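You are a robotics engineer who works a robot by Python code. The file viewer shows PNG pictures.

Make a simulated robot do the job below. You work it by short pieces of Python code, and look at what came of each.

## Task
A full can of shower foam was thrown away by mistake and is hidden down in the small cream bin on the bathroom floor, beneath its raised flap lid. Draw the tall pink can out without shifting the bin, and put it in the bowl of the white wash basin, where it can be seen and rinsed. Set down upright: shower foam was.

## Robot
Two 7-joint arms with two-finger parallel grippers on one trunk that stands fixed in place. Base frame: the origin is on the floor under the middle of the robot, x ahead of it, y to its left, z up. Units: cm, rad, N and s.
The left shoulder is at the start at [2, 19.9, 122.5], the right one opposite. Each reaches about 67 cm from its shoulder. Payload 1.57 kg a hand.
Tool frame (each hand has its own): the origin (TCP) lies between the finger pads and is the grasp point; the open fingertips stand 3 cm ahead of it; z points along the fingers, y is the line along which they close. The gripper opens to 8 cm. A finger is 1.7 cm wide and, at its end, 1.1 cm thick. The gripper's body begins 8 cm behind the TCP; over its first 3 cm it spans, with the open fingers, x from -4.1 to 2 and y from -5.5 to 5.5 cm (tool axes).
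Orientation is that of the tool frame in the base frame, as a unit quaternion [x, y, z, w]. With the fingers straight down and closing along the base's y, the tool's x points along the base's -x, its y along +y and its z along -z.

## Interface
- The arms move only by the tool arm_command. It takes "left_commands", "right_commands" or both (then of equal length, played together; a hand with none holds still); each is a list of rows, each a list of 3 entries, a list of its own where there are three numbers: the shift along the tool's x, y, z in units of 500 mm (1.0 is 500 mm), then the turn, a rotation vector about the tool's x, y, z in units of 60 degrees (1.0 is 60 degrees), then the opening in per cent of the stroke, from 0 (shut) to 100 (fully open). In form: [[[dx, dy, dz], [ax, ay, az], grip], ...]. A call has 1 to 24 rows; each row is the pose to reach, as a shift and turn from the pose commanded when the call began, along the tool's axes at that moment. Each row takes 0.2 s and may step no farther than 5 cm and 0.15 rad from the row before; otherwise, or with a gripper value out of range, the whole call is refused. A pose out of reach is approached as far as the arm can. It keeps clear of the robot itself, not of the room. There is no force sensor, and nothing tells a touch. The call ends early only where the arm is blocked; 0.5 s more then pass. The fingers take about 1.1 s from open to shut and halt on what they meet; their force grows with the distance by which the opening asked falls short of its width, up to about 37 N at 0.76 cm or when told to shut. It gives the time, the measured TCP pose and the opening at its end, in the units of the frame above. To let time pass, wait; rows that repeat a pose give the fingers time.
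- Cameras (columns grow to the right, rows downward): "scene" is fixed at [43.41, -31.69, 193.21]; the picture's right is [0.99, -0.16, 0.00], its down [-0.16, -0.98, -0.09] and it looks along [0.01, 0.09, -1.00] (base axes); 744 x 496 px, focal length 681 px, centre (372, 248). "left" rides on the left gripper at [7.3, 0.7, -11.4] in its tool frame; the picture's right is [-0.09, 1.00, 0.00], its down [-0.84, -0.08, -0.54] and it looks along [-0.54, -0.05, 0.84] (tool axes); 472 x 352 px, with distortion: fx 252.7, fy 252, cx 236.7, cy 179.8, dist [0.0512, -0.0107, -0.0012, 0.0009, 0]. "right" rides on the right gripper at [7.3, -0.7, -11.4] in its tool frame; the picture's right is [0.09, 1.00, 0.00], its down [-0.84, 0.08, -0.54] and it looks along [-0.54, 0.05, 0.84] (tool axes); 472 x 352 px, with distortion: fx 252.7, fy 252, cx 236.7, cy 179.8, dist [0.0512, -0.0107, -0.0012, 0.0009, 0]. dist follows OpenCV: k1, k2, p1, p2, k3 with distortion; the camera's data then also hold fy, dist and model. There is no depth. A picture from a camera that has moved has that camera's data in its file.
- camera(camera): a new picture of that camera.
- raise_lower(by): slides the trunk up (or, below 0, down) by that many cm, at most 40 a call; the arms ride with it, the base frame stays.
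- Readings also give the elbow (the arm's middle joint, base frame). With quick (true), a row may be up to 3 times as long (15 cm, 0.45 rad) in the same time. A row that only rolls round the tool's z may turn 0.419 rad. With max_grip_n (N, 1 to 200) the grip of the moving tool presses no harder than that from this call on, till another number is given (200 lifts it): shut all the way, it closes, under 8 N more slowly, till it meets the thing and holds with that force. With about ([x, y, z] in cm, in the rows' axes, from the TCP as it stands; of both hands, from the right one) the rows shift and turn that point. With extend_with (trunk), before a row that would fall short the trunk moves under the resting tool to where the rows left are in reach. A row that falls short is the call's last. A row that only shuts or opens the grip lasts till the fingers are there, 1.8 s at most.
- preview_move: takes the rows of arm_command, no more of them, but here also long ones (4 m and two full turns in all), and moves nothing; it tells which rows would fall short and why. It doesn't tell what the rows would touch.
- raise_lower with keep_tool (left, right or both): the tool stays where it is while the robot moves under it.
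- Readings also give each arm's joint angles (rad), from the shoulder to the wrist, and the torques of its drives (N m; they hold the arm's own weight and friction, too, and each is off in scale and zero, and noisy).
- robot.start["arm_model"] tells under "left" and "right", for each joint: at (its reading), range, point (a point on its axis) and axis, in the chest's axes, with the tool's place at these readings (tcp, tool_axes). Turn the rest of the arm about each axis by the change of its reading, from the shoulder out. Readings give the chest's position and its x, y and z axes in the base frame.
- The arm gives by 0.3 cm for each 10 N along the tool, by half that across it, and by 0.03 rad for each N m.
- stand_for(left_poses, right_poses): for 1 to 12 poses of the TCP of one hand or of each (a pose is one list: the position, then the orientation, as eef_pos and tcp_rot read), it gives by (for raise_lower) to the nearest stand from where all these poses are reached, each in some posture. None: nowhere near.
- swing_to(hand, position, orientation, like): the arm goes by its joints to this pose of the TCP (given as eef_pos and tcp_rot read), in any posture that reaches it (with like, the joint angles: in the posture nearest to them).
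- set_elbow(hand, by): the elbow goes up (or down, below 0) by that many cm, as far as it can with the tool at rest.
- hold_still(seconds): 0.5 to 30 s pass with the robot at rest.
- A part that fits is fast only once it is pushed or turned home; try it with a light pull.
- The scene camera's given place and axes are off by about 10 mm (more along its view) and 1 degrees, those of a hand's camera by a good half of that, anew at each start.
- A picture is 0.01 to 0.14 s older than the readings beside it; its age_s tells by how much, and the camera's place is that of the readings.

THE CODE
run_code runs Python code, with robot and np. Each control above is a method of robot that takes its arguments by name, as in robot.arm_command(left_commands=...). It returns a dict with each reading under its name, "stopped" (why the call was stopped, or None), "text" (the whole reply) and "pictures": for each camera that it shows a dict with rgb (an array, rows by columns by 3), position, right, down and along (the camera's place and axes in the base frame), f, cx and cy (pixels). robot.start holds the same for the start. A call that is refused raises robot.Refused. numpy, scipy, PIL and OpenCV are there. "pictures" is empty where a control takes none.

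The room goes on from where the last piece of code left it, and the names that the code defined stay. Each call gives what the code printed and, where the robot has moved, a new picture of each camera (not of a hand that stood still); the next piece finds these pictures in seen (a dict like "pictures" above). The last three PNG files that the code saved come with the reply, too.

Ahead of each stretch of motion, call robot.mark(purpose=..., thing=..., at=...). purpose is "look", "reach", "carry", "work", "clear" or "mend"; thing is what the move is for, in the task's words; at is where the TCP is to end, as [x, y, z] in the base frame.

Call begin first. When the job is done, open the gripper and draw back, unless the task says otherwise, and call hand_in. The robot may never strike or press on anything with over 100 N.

Request:
begin()

```text
The code runs in /workdir/runs/start0.
t: 0.0
left_eef_pos: [34.48, 5.72, 106.8]
left_tcp_rot: [0.0, 1.0, 0.0, 0.0]
left_grip_width: 8.01
left_joint angles: [1.436, 0.302, -1.173, 1.604, 1.449, -1.93, 1.257]
left_joint torques: [8.53, -0.46, 3.5, 0.07, -0.07, -0.06, 0.04]
left_elbow: [25.33, 24.72, 120.46]
right_eef_pos: [34.19, -21.3, 101.22]
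right_tcp_rot: [0.001, 1.0, 0.0, 0.001]
right_grip_width: 7.99
right_joint angles: [1.492, 0.913, -1.48, 1.833, -1.611, 1.611, -2.224]
right_joint torques: [8.05, 0.29, 4.84, 0.79, -0.02, -0.16, -0.02]
right_elbow: [18.58, -37.11, 121.72]
trunk travel left (down, up): [-60.0, 64.0]
chest position: [-0.06, 0.07, 122.52]
chest axes: [[1.0, -0.0004, 0.0], [0.0004, 1.0, 0.0], [0.0, 0.0, 1.0]]
at 0 s; pictures: scene, right, left
```

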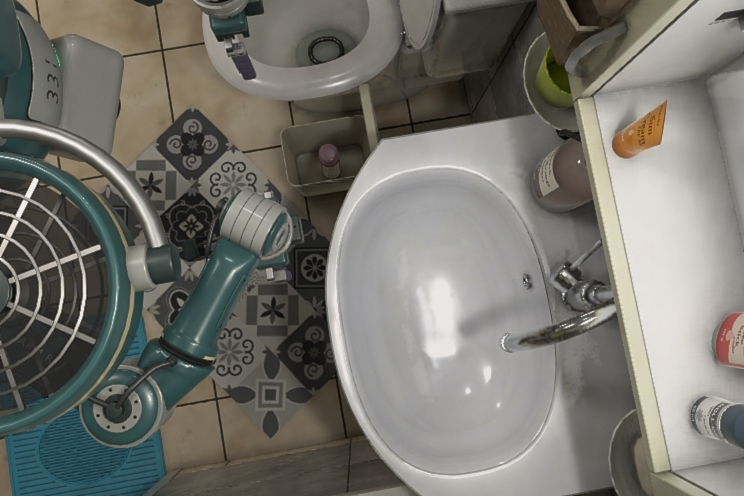

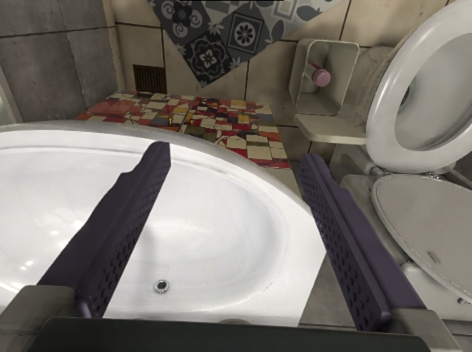

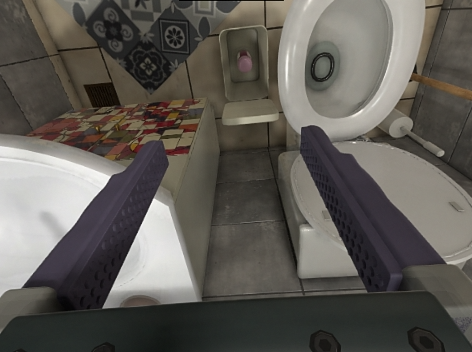

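```python
import json, os
from PIL import Image
st=robot.start
print(st.keys())
for k,v in st.items():
    if k not in('pictures','text'): print(k, v)
for c,p in st['pictures'].items():
    print(c,{k:(v if k!='rgb' else v.shape) for k,v in p.items()})
print(os.getcwd(), os.listdir('.'))
def crop(rgb,box,s,name):
    im=Image.fromarray(rgb).crop(box); im=im.resize((im.width*s,im.height*s),Image.BICUBIC); im.save(name)
P=st['pictures']
crop(P['scene']['rgb'],(250,60,420,230),6,'a.png')
crop(P['right']['rgb'],(260,10,400,160),6,'b.png')
crop(P['left']['rgb'],(180,0,320,150),6,'c.png')
```

```text
dict_keys(['stopped', 'text', 't', 'left_eef_pos', 'left_tcp_rot', 'left_grip_width', 'left_joint angles', 'left_joint torques', 'left_elbow', 'right_eef_pos', 'right_tcp_rot', 'right_grip_width', 'right_joint angles', 'right_joint torques', 'right_elbow', 'trunk travel left (down, up)', 'chest position', 'chest axes', 'pictures', 'arm_model'])
stopped None
t 0.0
left_eef_pos [34.48, 5.72, 106.8]
left_tcp_rot [0.0, 1.0, 0.0, 0.0]
left_grip_width 8.01
left_joint angles [1.436, 0.302, -1.173, 1.604, 1.449, -1.93, 1.257]
left_joint torques [8.53, -0.46, 3.5, 0.07, -0.07, -0.06, 0.04]
left_elbow [25.33, 24.72, 120.46]
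right_eef_pos [34.19, -21.3, 101.22]
right_tcp_rot [0.001, 1.0, 0.0, 0.001]
right_grip_width 7.99
right_joint angles [1.492, 0.913, -1.48, 1.833, -1.611, 1.611, -2.224]
right_joint torques [8.05, 0.29, 4.84, 0.79, -0.02, -0.16, -0.02]
right_elbow [18.58, -37.11, 121.72]
trunk travel left (down, up) [-60.0, 64.0]
chest position [-0.06, 0.07, 122.52]
chest axes [[1.0, -0.0004, 0.0], [0.0004, 1.0, 0.0], [0.0, 0.0, 1.0]]
arm_model {'left': {'at': [1.4371, 0.30124, -1.17269, 1.60413, 1.44775, -1.92999, 1.25594], 'range': [[-1.15192, 2.96706], [-0.40143, 2.56563], [-2.56563, 2.56563], [0.03491, 2.51327], [-2.86234, 2.86234], [-2.00713, 2.00713], [-3.00197, 3.00197]], 'point': [[2.0, 13.78, 0.0], [2.0, 19.89, 0.0], [8.79, 22.02, -0.91], [25.48, 24.68, -2.13], [30.05, 19.1, 0.05], [34.42, 5.74, 5.33], [34.41, 5.74, -0.17]], 'axis': [[0.0, -1.0, 0.0], [0.1333, 0.0, 0.9911], [-0.9465, -0.2967, 0.1273], [-0.0089, -0.3703, -0.9289], [-0.2909, 0.8897, -0.3518], [-0.9506, -0.3105, 0.0008], [0.0007, 0.0006, 1.0]], 'slides': [False, False, False, False, False, False, False], 'tcp': [34.4, 5.73, -15.67], 'tool_axes': [[-1.0, -0.001, 0.0007], [-0.001, 1.0, -0.0006], [-0.0007, -0.0006, -1.0]]}, 'right': {'at': [1.49138, 0.91228, -1.48021, 1.83172, -1.61007, 1.61042, -2.22303], 'range': [[-1.15192, 2.96706], [-0.40143, 2.56563], [-2.56563, 2.56563], [0.03491, 2.51327], [-2.86234, 2.86234], [-2.00713, 2.00713], [-3.00197, 3.00197]], 'point': [[2.0, -13.78, 0.0], [2.0, -19.89, 0.0], [6.38, -25.57, -0.35], [18.67, -37.21, -1.09], [25.05, -33.2, -0.91], [34.18, -21.3, -0.32], [34.17, -21.3, -5.82]], 'axis': [[0.0, -1.0, 0.0], [-0.0793, 0.0, -0.9968], [0.6101, -0.7909, -0.0485], [0.0076, -0.0554, 0.9984], [0.6081, 0.7929, 0.0394], [-0.7935, 0.6085, 0.0004], [-0.0005, 0.0, -1.0]], 'slides': [False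, False, False, False, False, False, False], 'tcp': [34.16, -21.3, -21.32], 'tool_axes': [[-1.0, 0.002, 0.0005], [0.002, 1.0, 0.0], [-0.0005, 0.0, -1.0]]}}
scene {'position': array([ 43.41, -31.69, 193.21]), 'right': array([ 0.9878, -0.1557,  0.    ]), 'down': array([-0.1551, -0.9841, -0.087 ]), 'along': array([ 0.0135,  0.086 , -0.9962]), 'f': 681.4, 'cx': 372.0, 'cy': 248.0, 'age_s': 0.105, 'rgb': (496, 744, 3)}
right {'position': array([ 26.85, -21.97, 112.56]), 'right': array([-9.040e-02,  9.959e-01, -3.000e-04]), 'down': array([0.8374, 0.0762, 0.5413]), 'along': array([ 0.5391,  0.0486, -0.8408]), 'f': 252.7, 'cx': 236.7, 'cy': 179.8, 'fy': 252.0, 'dist': array([ 0.0512, -0.0107, -0.0012,  0.0009,  0.    ]), 'model': 'radial', 'age_s': 0.055, 'rgb': (352, 472, 3)}
left {'position': array([ 27.22,   6.41, 118.26]), 'right': array([ 9.040e-02,  9.959e-01, -2.000e-04]), 'down': array([ 0.8381, -0.076 ,  0.5402]), 'along': array([ 0.538 , -0.0491, -0.8415]), 'f': 252.7, 'cx': 236.7, 'cy': 179.8, 'fy': 252.0, 'dist': array([ 0.0512, -0.0107, -0.0012,  0.0009,  0.    ]), 'model': 'radial', 'age_s': 0.031, 'rgb': (352, 472, 3)}
/workdir/runs/start0 ['now.json', '.link', '.new', '.mark', '.shown', 'printed.txt', 'pics']
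at 0 s; pictures: a.png, b.png, c.png
```

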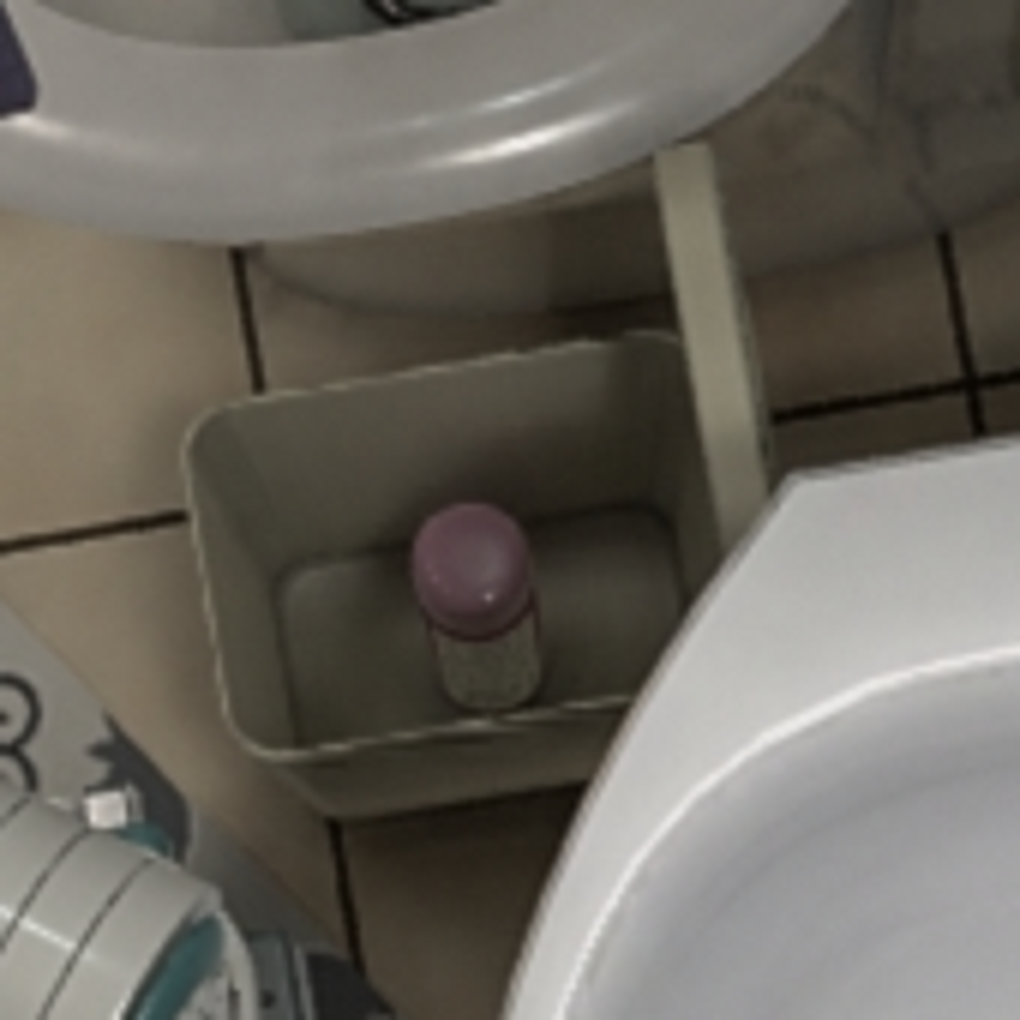

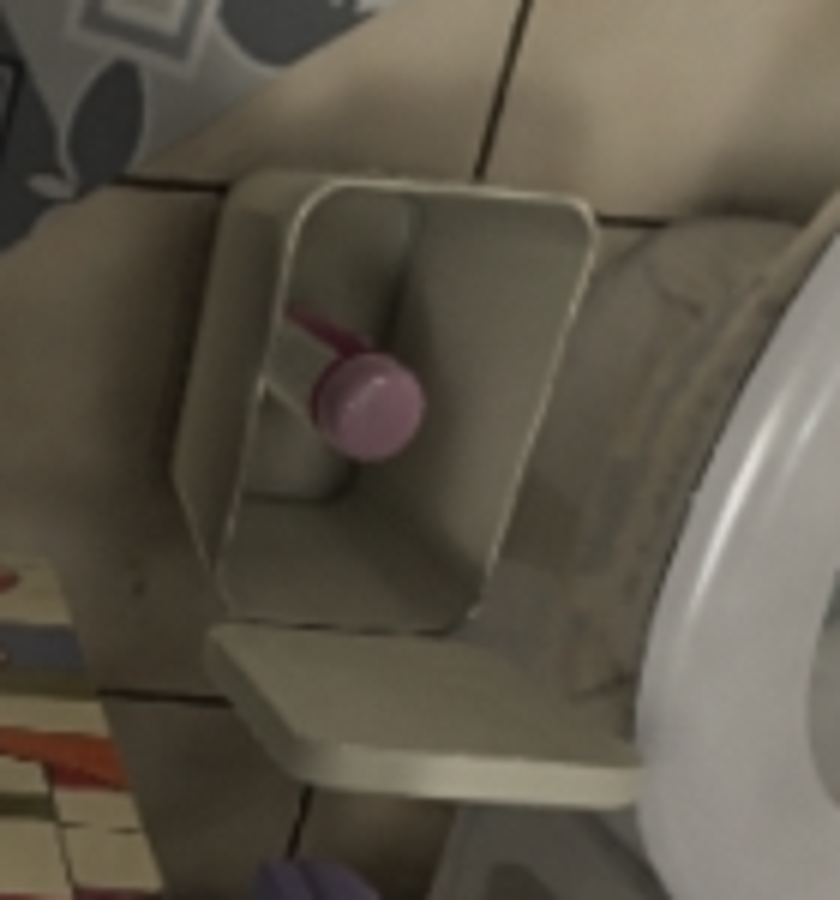

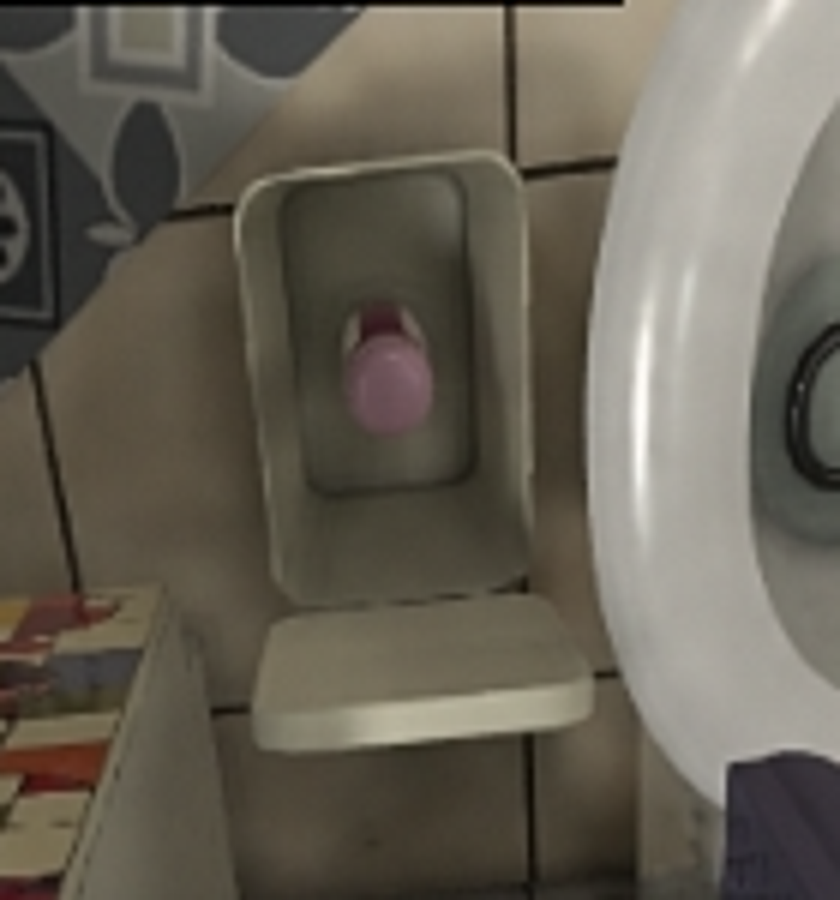

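```python
import cv2
from scipy.spatial.transform import Rotation as Rot
def ray(p,u,v):
    if 'dist' in p and p.get('dist') is not None:
        K=np.array([[p['f'],0,p['cx']],[0,p['fy'],p['cy']],[0,0,1]])
        x,y=cv2.undistortPoints(np.array([[[u,v]]],float),K,np.array(p['dist'],float))[0,0]
    else:
        x,y=(u-p['cx'])/p['f'],(v-p['cy'])/p['f']
    d=x*np.array(p['right'])+y*np.array(p['down'])+np.array(p['along'])
    return np.array(p['position'],float),d/np.linalg.norm(d)
def proj(p,X):
    X=np.atleast_2d(np.array(X,float))-np.array(p['position'])
    c=np.stack([X@np.array(p['right']),X@np.array(p['down']),X@np.array(p['along'])],1)
    if p.get('dist') is not None:
        K=np.array([[p['f'],0,p['cx']],[0,p['fy'],p['cy']],[0,0,1]])
        return cv2.projectPoints(c,np.zeros(3),np.zeros(3),K,np.array(p['dist'],float))[0][:,0]
    return np.stack([p['cx']+p['f']*c[:,0]/c[:,2],p['cy']+p['f']*c[:,1]/c[:,2]],1)
def tri(obs):
    A=np.zeros((3,3));b=np.zeros(3);rs=[]
    for p,u,v in obs:
        o,d=ray(p,u,v);M=np.eye(3)-np.outer(d,d);A+=M;b+=M@o;rs.append((o,M))
    X=np.linalg.solve(A,b)
    return X.round(2),[round(float(np.linalg.norm(M@(X-o))),2) for o,M in rs]
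def atz(p,u,v,z):
    o,d=ray(p,u,v);return (o+d*(z-o[2])/d[2]).round(2)
S,Rr,L=P['scene'],P['right'],P['left']
s=lambda x,y:(S,250+x/6-.5,60+y/6-.5)
r=lambda x,y:(Rr,260+x/6-.5,10+y/6-.5)
l=lambda x,y:(L,180+x/6-.5,0+y/6-.5)
print('cap',tri([s(472,556),r(374,408),l(390,390)]), tri([r(374,408),l(390,390)]))
print('rim near +y',tri([s(200,420),r(590,205),l(510,160)]),tri([r(590,205),l(510,160)]))
print('rim near -y',tri([s(245,745),r(312,190),l(243,190)]),tri([r(312,190),l(243,190)]))
print('rim far +y',tri([s(665,333),r(470,622),l(528,585)]))
print('rim far -y',tri([r(225,605),l(285,595)]))
print('lid top -y',tri([r(305,765),l(258,735)]))
print('lid top +y',tri([s(683,146),l(590,700)]))
print('tile',tri([s(975,380),l(532,678)]))
print('floor pt', atz(*s(975,380),0),atz(*l(532,678),0))
print('drain', tri([(S,527,282),(Rr,161.5,286.5)]))
crop(S['rgb'],(300,90,744,496),3,'a.png')
crop(Rr['rgb'],(0,0,472,352),3,'b.png')
crop(L['rgb'],(0,0,472,352),3,'c.png')
```

```text
cap (array([40.02,  7.05, 28.31]), [1.44, 1.41, 0.87]) (array([41.62,  7.77, 22.35]), [0.11, 0.11])
rim near +y (array([30.13, 13.88, 29.91]), [1.6, 1.3, 0.74]) (array([31.06, 14.65, 25.55]), [0.12, 0.12])
rim near -y (array([30.21,  0.45, 30.74]), [1.67, 1.46, 0.85]) (array([31.26,  0.78, 25.65]), [0.3, 0.3])
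rim far +y (array([49.23, 13.51, 33.66]), [1.54, 1.57, 1.23])
rim far -y (array([51.41,  0.74, 27.34]), [0.31, 0.31])
lid top -y (array([51.94,  0.1 , 49.04]), [0.22, 0.22])
lid top +y (array([49.  , 14.55, 55.44]), [0.35, 0.35])
tile (array([62.12, 16.24, 12.19]), [0.41, 0.41])
floor pt [63.12 19.09 -0.  ] [66.43 17.74  0.  ]
drain (array([ 68.38, -31.57,  84.76]), [0.04, 0.04])
at 0 s; pictures: a.png, b.png, c.png
```

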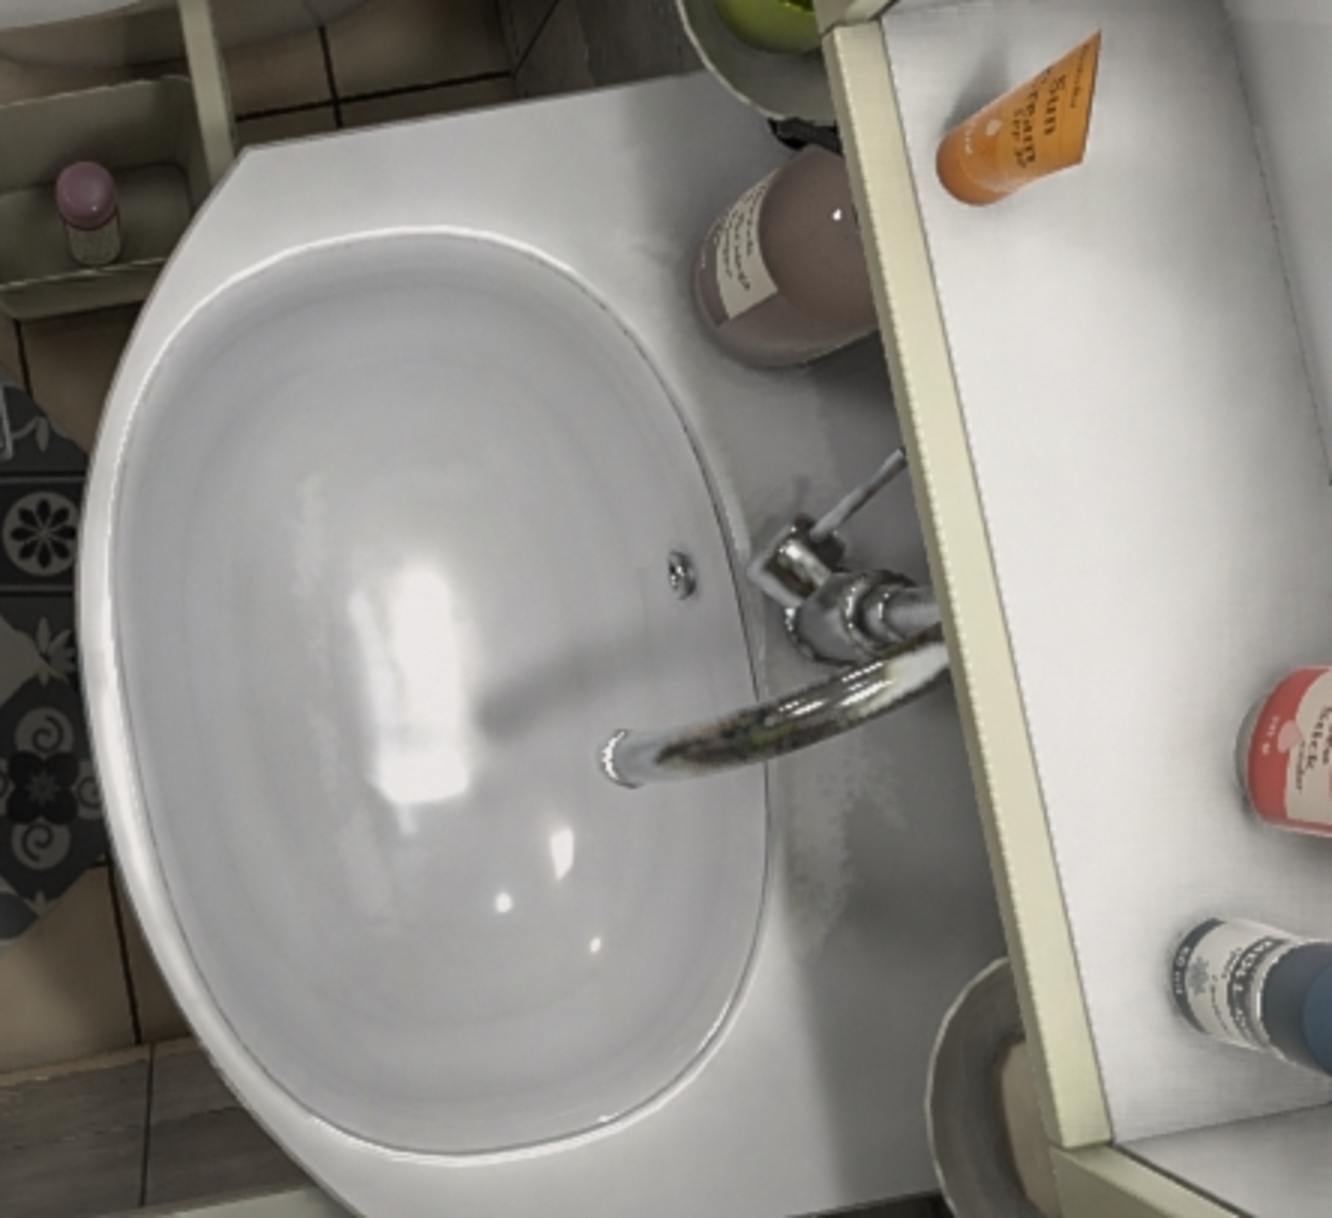

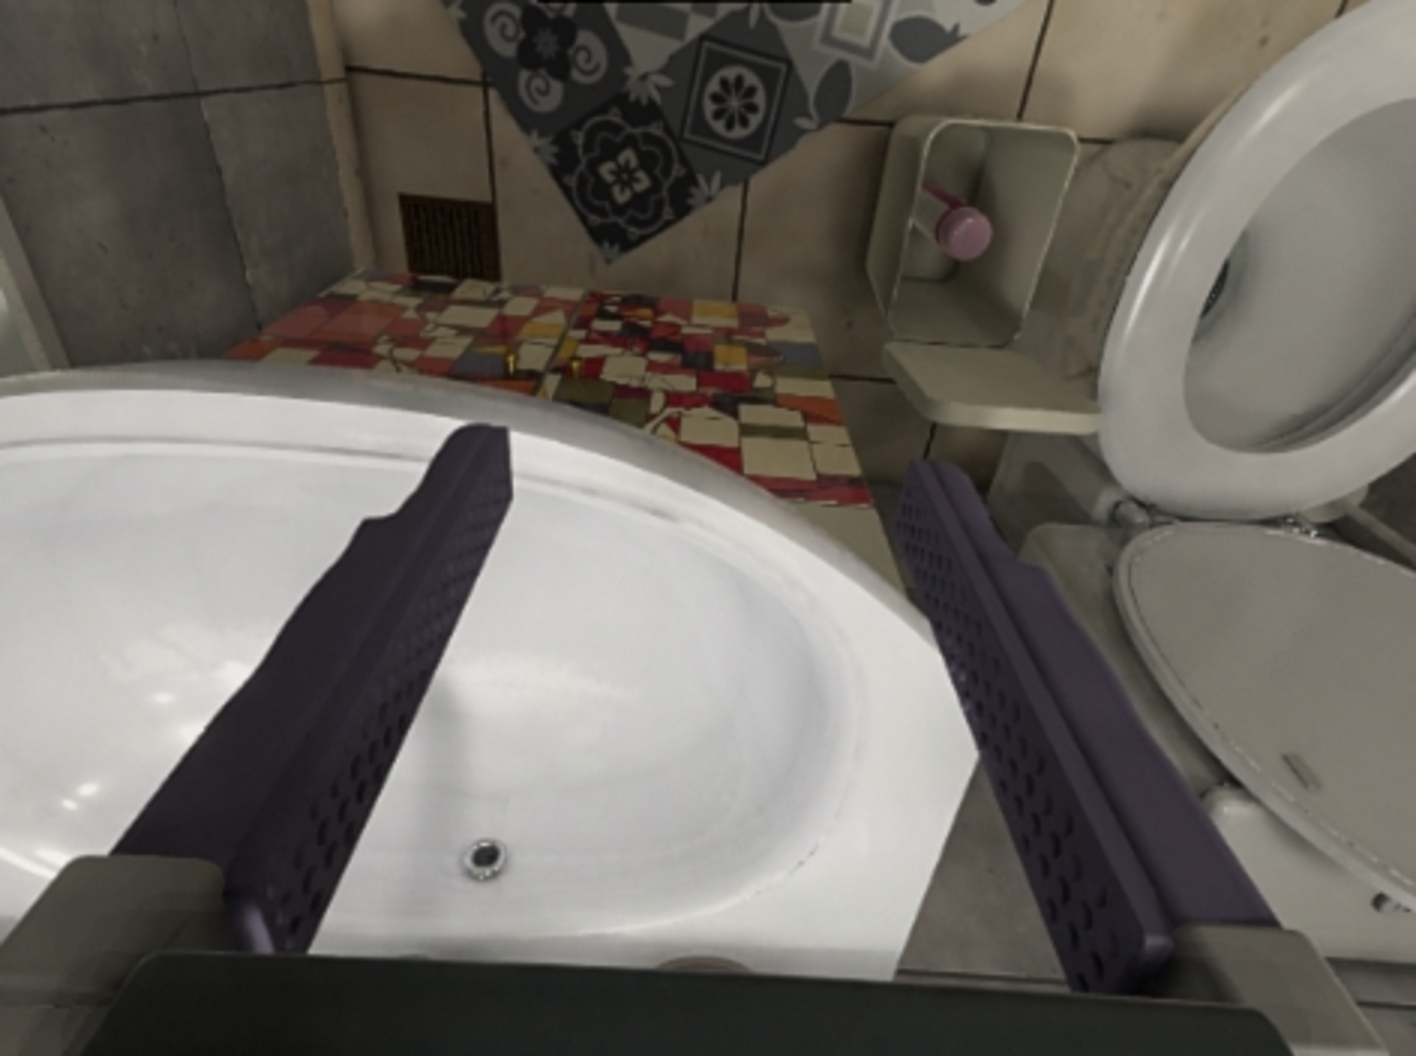

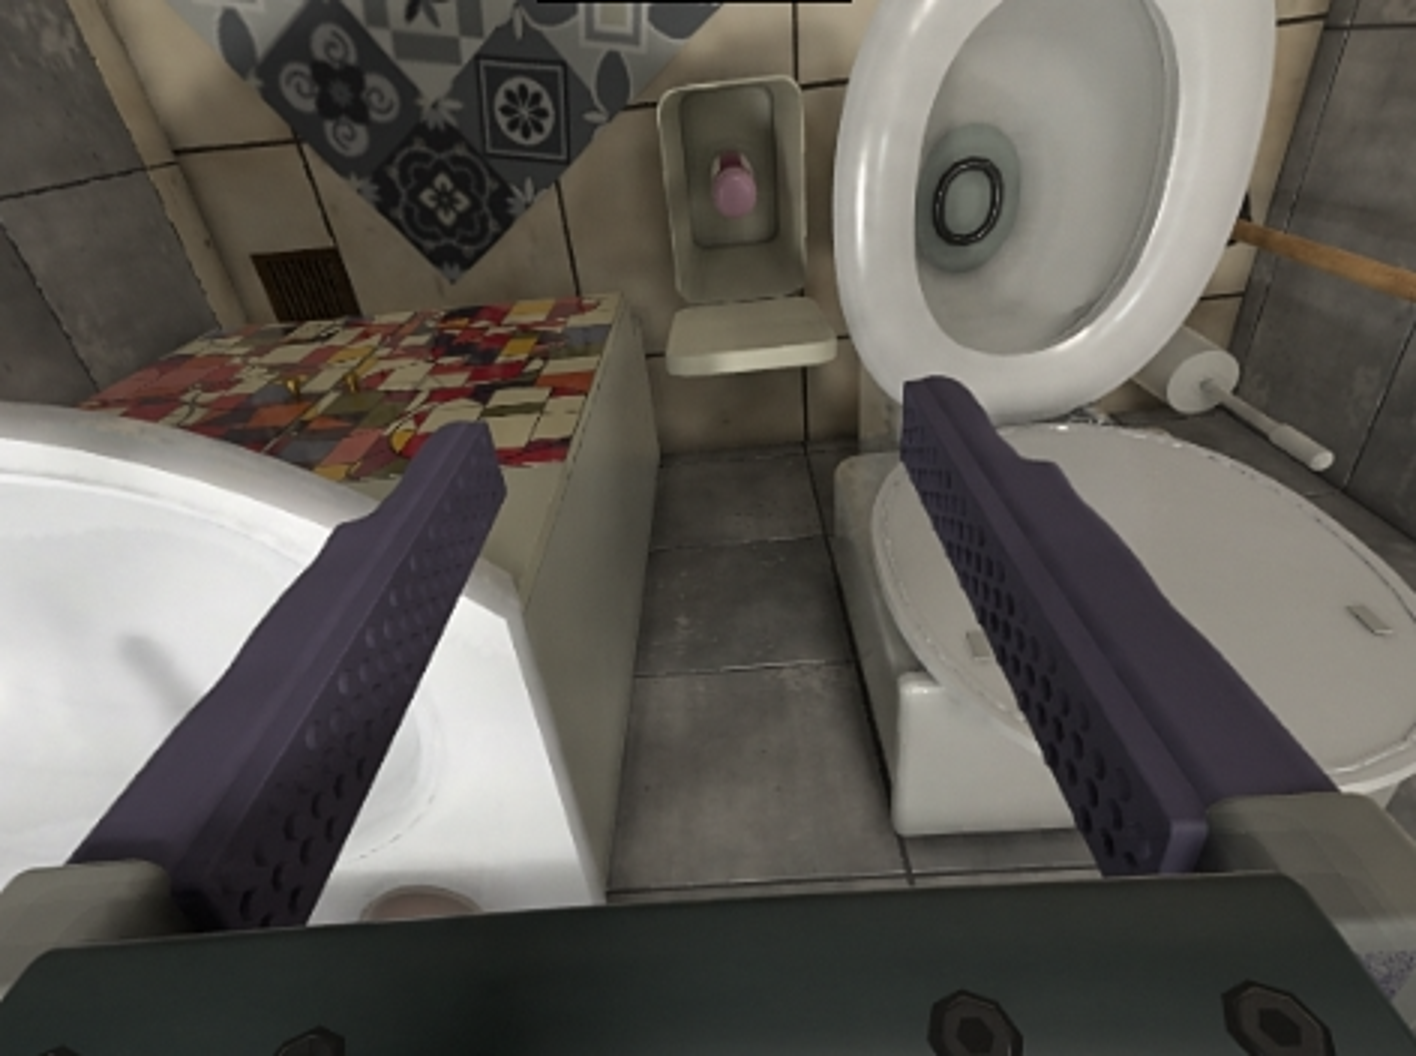

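```python
from PIL import ImageDraw
def grid(rgb,box,s,name,step=10,gain=1.0,pts=None):
    a=np.clip(rgb.astype(float)*gain,0,255).astype(np.uint8)
    im=Image.fromarray(a).crop(box); im=im.resize((im.width*s,im.height*s),Image.BICUBIC)
    d=ImageDraw.Draw(im)
    for u in range((box[0]//step+1)*step,box[2],step):
        x=(u-box[0]+.5)*s; d.line([x,0,x,8],fill=(255,255,0)); d.text((x+2,8),str(u),fill=(255,255,0))
    for v in range((box[1]//step+1)*step,box[3],step):
        y=(v-box[1]+.5)*s; d.line([0,y,8,y],fill=(255,255,0)); d.text((10,y-5),str(v),fill=(255,255,0))
    if pts is not None:
        for u,v in pts:
            x=(u-box[0]+.5)*s;y=(v-box[1]+.5)*s; d.ellipse([x-1.5,y-1.5,x+1.5,y+1.5],fill=(0,255,0))
    im.save(name)
grid(S['rgb'],(130,170,380,470),4,'a.png',20,1.5)
grid(Rr['rgb'],(100,0,380,170),5,'b.png',20,1.5)
grid(L['rgb'],(40,0,320,170),5,'c.png',20,1.5)
```

```text
at 0 s; pictures: a.png, b.png, c.png
```

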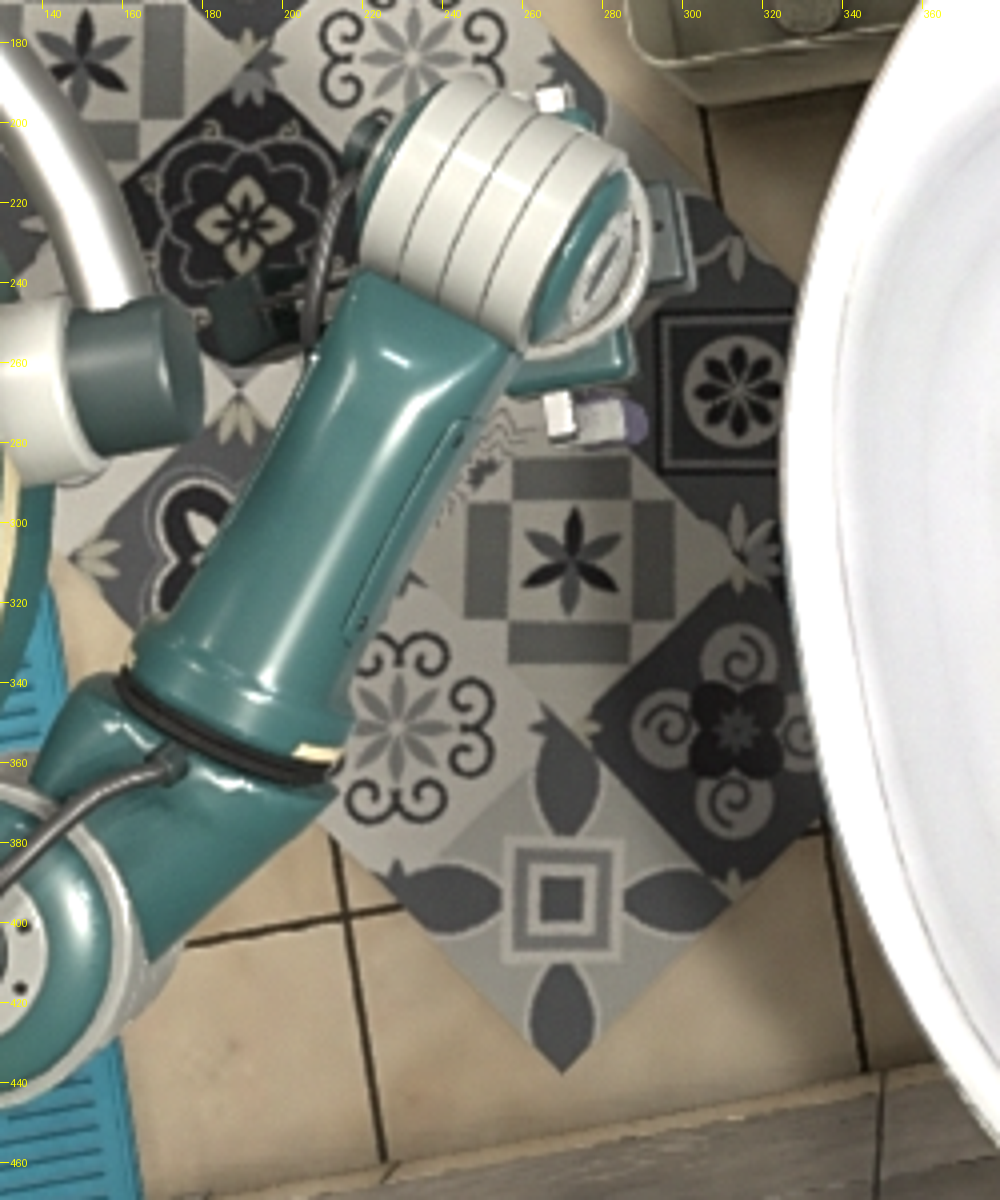

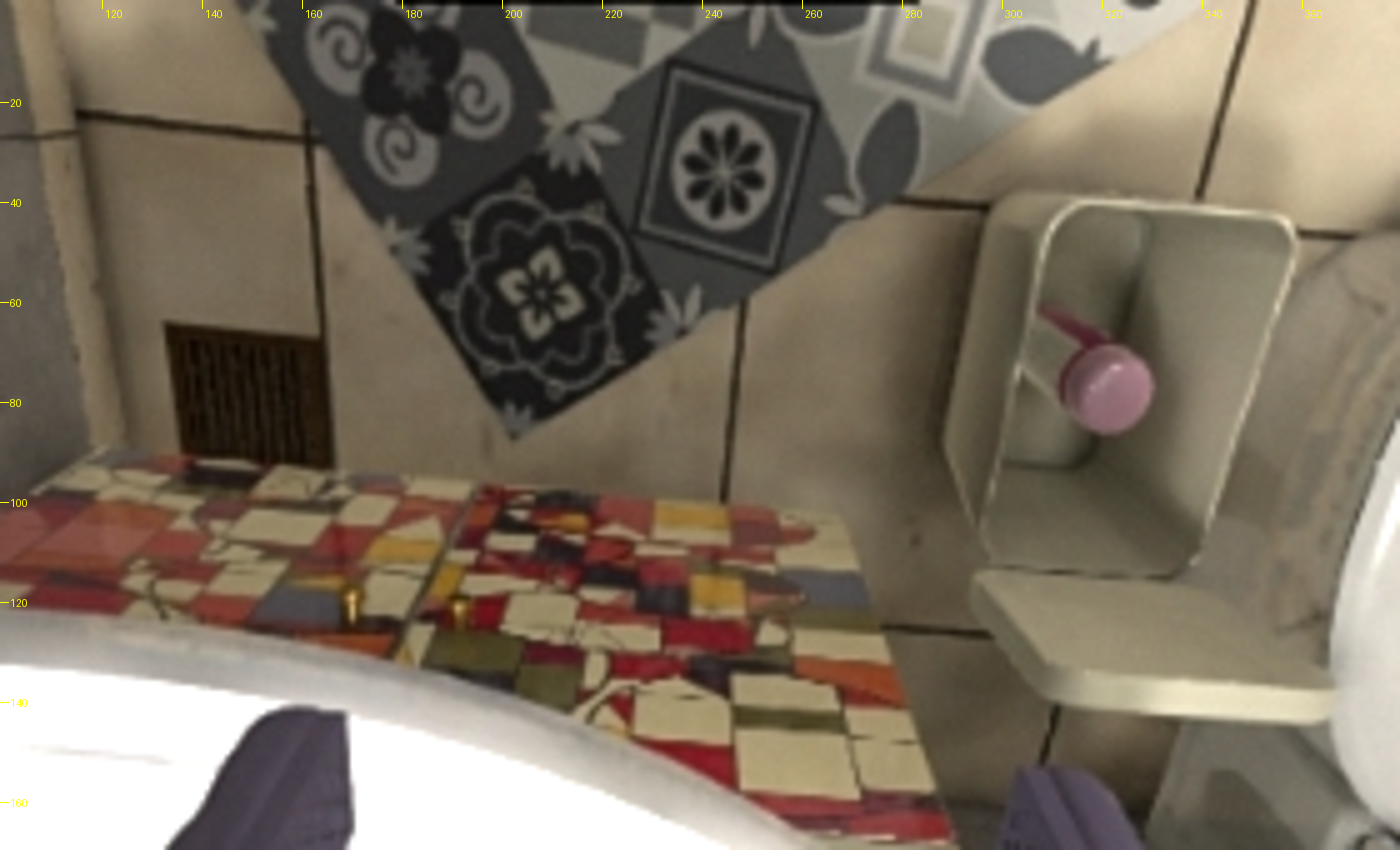

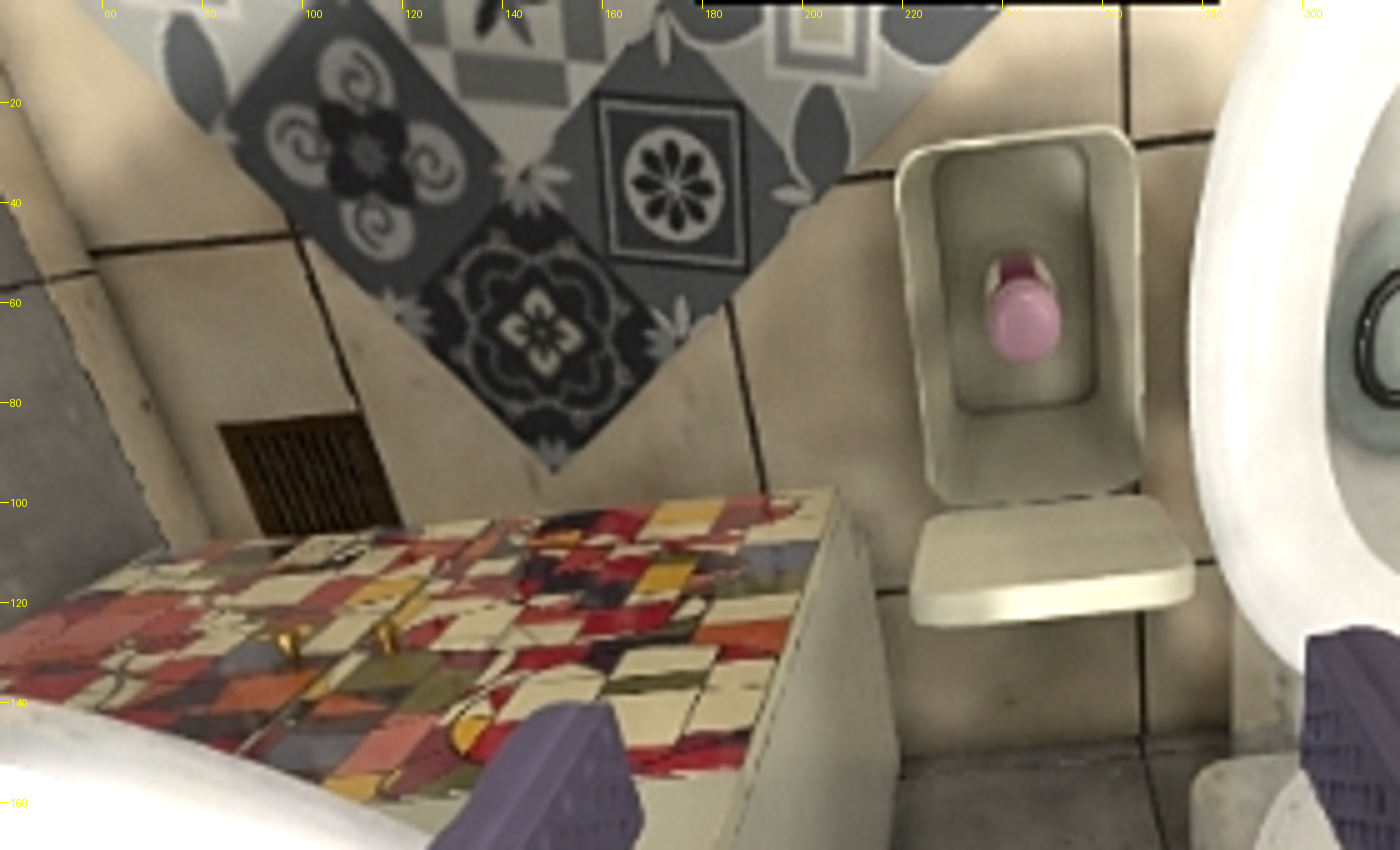

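```python
from scipy.optimize import least_squares
sa=lambda x,y:(130+x/4-.5,170+y/4-.5)
rb=lambda x,y:(100+x/5-.5,y/5-.5)
lc=lambda x,y:(40+x/5-.5,y/5-.5)
# name: (obs dict, z prior or None)
LM={
 'flower':({'S':sa(738,391),'R':rb(722,170),'L':lc(674,185)},0.3),
 'clover':({'S':sa(736,732),'R':rb(411,71),'L':lc(367,154)},0.3),
 'black':({'R':rb(541,293),'L':lc(541,331)},0.3),
 'corner':({'R':rb(514,440),'L':lc(556,475)},0.3),
 'sq1':({'S':sa(659,312),'R':rb(818,102),'L':lc(745,100)},0.3),
 'sq2':({'S':sa(661,470),'R':rb(670,62),'L':lc(595,93)},0.3),
 'tileX':({'S':sa(828,832),'R':rb(309,134),'L':lc(295,234)},0.0),
 'grate':({'R':rb(164,322),'L':lc(219,426)},0.0),
 'tileW':({'R':rb(78,114),'L':lc(90,255)},0.0),
 'tileA':({'S':s(975,380)[1:]},0.0),
 'cap':({'S':s(472,553)[1:],'R':r(376,409)[1:],'L':l(390,392)[1:]},None),
 'rimNp':({'S':s(199,422)[1:],'R':r(590,207)[1:],'L':l(511,162)[1:]},None),
 'rimNm':({'S':s(243,742)[1:],'R':r(311,193)[1:],'L':l(245,188)[1:]},None),
 'knob':({'R':rb(459,606),'L':lc(386,630)},None),
 'ovf':({'S':(527,281.3),'R':(161.2,286.3)},None),
}
del LM['tileA']
C0={'S':S,'R':Rr,'L':L}
def adj(p,x):
    q=dict(p);R=Rot.from_rotvec(x[3:6]).as_matrix()
    q['position']=np.array(p['position'])+x[:3]
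    for k in('right','down','along'): q[k]=R@np.array(p[k])
    return q
names=list(LM)
X0=np.array([tri([(C0[c],*uv) for c,uv in LM[n][0].items()])[0] for n in names])
def res(x):
    C={c:adj(C0[c],x[6*i:6*i+6]) for i,c in enumerate('SRL')}
    out=[]
    for i,c in enumerate('SRL'):
        sp,sr=((1.0,0.012) if c=='S' else (0.4,0.007))
        out+=list(x[6*i:6*i+3]/sp)+list(x[6*i+3:6*i+6]/sr)
    X=x[18:].reshape(-1,3)
    for n,Xn in zip(names,X):
        for c,uv in LM[n][0].items(): out+=list((proj(C[c],Xn)[0]-uv)/0.5)
        if LM[n][1] is not None: out.append((Xn[2]-LM[n][1])/0.2)
    return np.array(out)
sol=least_squares(res,np.r_[np.zeros(18),X0.ravel()])
print(sol.cost, sol.x[:18].reshape(3,6).round(4))
cov=np.linalg.inv(sol.jac.T@sol.jac); sd=np.sqrt(np.diag(cov))
for n,Xn,e in zip(names,sol.x[18:].reshape(-1,3),sd[18:].reshape(-1,3)): print(n,Xn.round(2),e.round(2))
S2,R2,L2=[adj(C0[c],sol.x[6*i:6*i+6]) for i,c in enumerate('SRL')]
xS,xR,xL=sol.x[:18].reshape(3,6)
s=lambda x,y:(S2,250+x/6-.5,60+y/6-.5)
r=lambda x,y:(R2,260+x/6-.5,10+y/6-.5)
l=lambda x,y:(L2,180+x/6-.5,0+y/6-.5)
print('rim far +y',tri([s(670,337),r(475,618),l(525,578)]))
print('rim far -y',tri([r(225,605),l(285,595)]))
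print('lid top -y',tri([r(305,765),l(258,735)]))
print('lid top +y',tri([s(683,146),l(590,700)]))
print('can base',atz(*s(490,660),0.5))
print('cap dia', np.linalg.norm(atz(*s(413,560),21)-atz(*s(532,560),21)), np.linalg.norm(atz(*l(346,388),21)-atz(*l(433,388),21)))
grid(S['rgb'],(160,0,320,120),7,'a.png',10,1.5)
```

```text
15.850788020273098 [[ 7.434e-01 -2.017e-01 -6.107e-01 -3.600e-03 -1.200e-02 -6.800e-03]
 [-3.377e-01  7.890e-02  2.638e-01 -1.800e-03 -5.000e-04  2.300e-03]
 [ 2.187e-01 -4.660e-02 -1.040e-01  3.700e-03  1.000e-03  1.700e-03]]
flower [ 32.26 -18.79   0.32] [0.61 0.59 0.19]
clover [ 28.4  -42.26   0.31] [0.63 0.61 0.19]
black [ 41.94 -32.4    0.31] [0.64 0.61 0.2 ]
corner [ 53.48 -34.41   0.31] [0.66 0.63 0.2 ]
sq1 [ 27.42 -12.23   0.24] [0.61 0.59 0.2 ]
sq2 [ 25.97 -23.4    0.32] [0.61 0.59 0.19]
tileX [ 3.337e+01 -5.016e+01 -4.000e-02] [0.64 0.63 0.19]
grate [ 4.728e+01 -6.263e+01 -1.000e-02] [0.68 0.7  0.2 ]
tileW [ 3.371e+01 -6.704e+01  3.000e-02] [0.67 0.71 0.2 ]
cap [41.63  8.15 22.01] [0.55 0.52 0.81]
rimNp [31.12 15.14 24.24] [0.53 0.53 0.88]
rimNm [31.17  1.12 24.85] [0.52 0.5  0.77]
knob [ 52.44 -32.57  43.04] [0.55 0.52 0.8 ]
ovf [ 70.77 -32.18  83.21] [0.56 0.43 0.44]
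rim far +y (array([51.29, 15.01, 27.01]), [0.29, 0.21, 0.35])
rim far -y (array([51.6 ,  1.04, 26.36]), [0.14, 0.14])
lid top -y (array([52.02,  0.35, 48.63]), [0.06, 0.06])
lid top +y (array([52.01, 16.02, 47.49]), [0.15, 0.15])
can base [41.32  8.06  0.5 ]
cap dia 5.065185090398968 5.070907216662518
at 0 s; pictures: a.png
```

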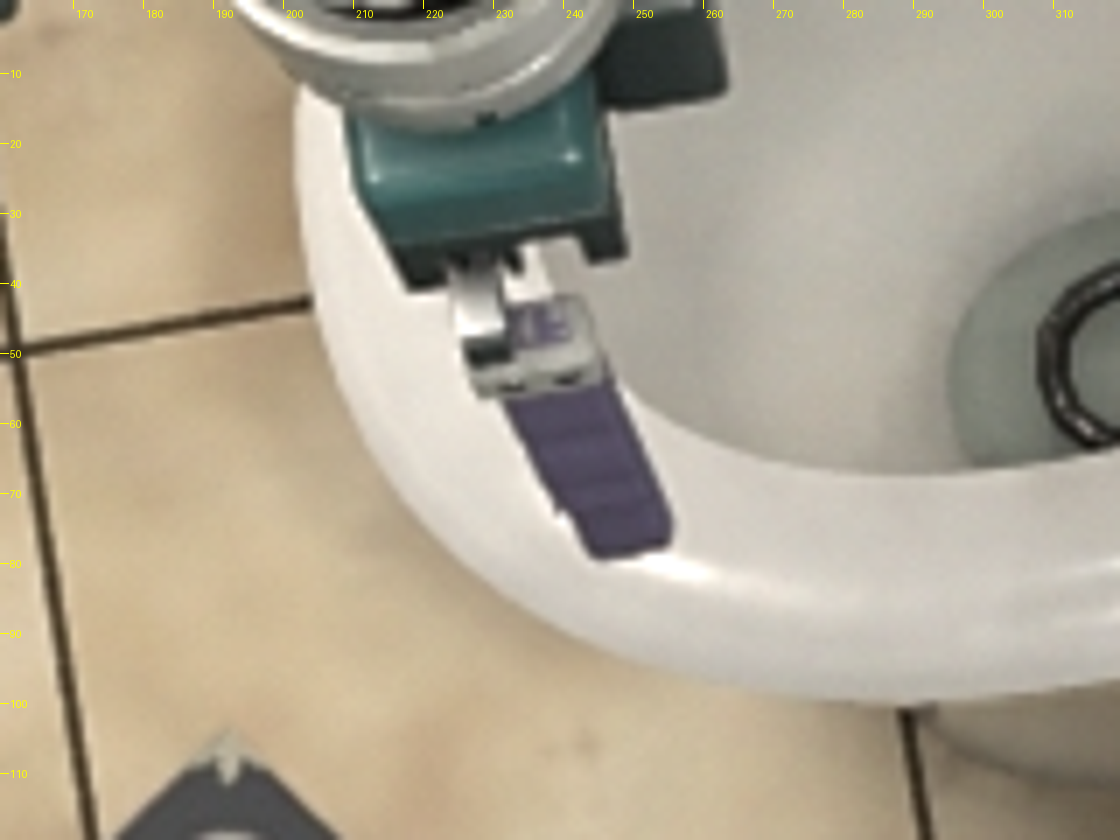

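```python
pts=[(34.48+dx,5.72-4-dy,103.8) for dx in(-.85,.85) for dy in (0,1.1)]
print(proj(S,pts).round(1)); print(proj(S2,pts).round(1))
pr=[(34.19+dx,-21.3-4-dy,98.22) for dx in(-.85,.85) for dy in (0,1.1)]
print(proj(S2,pr).round(1))
grid(S['rgb'],(170,170,320,300),7,'a.png',10,1.3,proj(S2,pr))
grid(S['rgb'],(160,0,320,120),7,'b.png',10,1.3,proj(S2,pts))
# basin corner
print('basin corner',tri([(S2,381.5,139.0),(L2,(510)/3,618/3)]))
grid(L['rgb'],(0,120,240,320),5,'c.png',20,0.9)
```

```text
[[261.7  73. ]
 [262.9  80.8]
 [274.2  71.1]
 [275.4  78.9]]
[[245.   69.9]
 [246.3  77.8]
 [257.7  67.9]
 [258.9  75.9]]
[[278.7 272. ]
 [279.9 279.8]
 [290.8 270. ]
 [292.  277.8]]
basin corner (array([51.28, -6.25, 86.81]), [0.11, 0.11])
at 0 s; pictures: a.png, b.png, c.png
```

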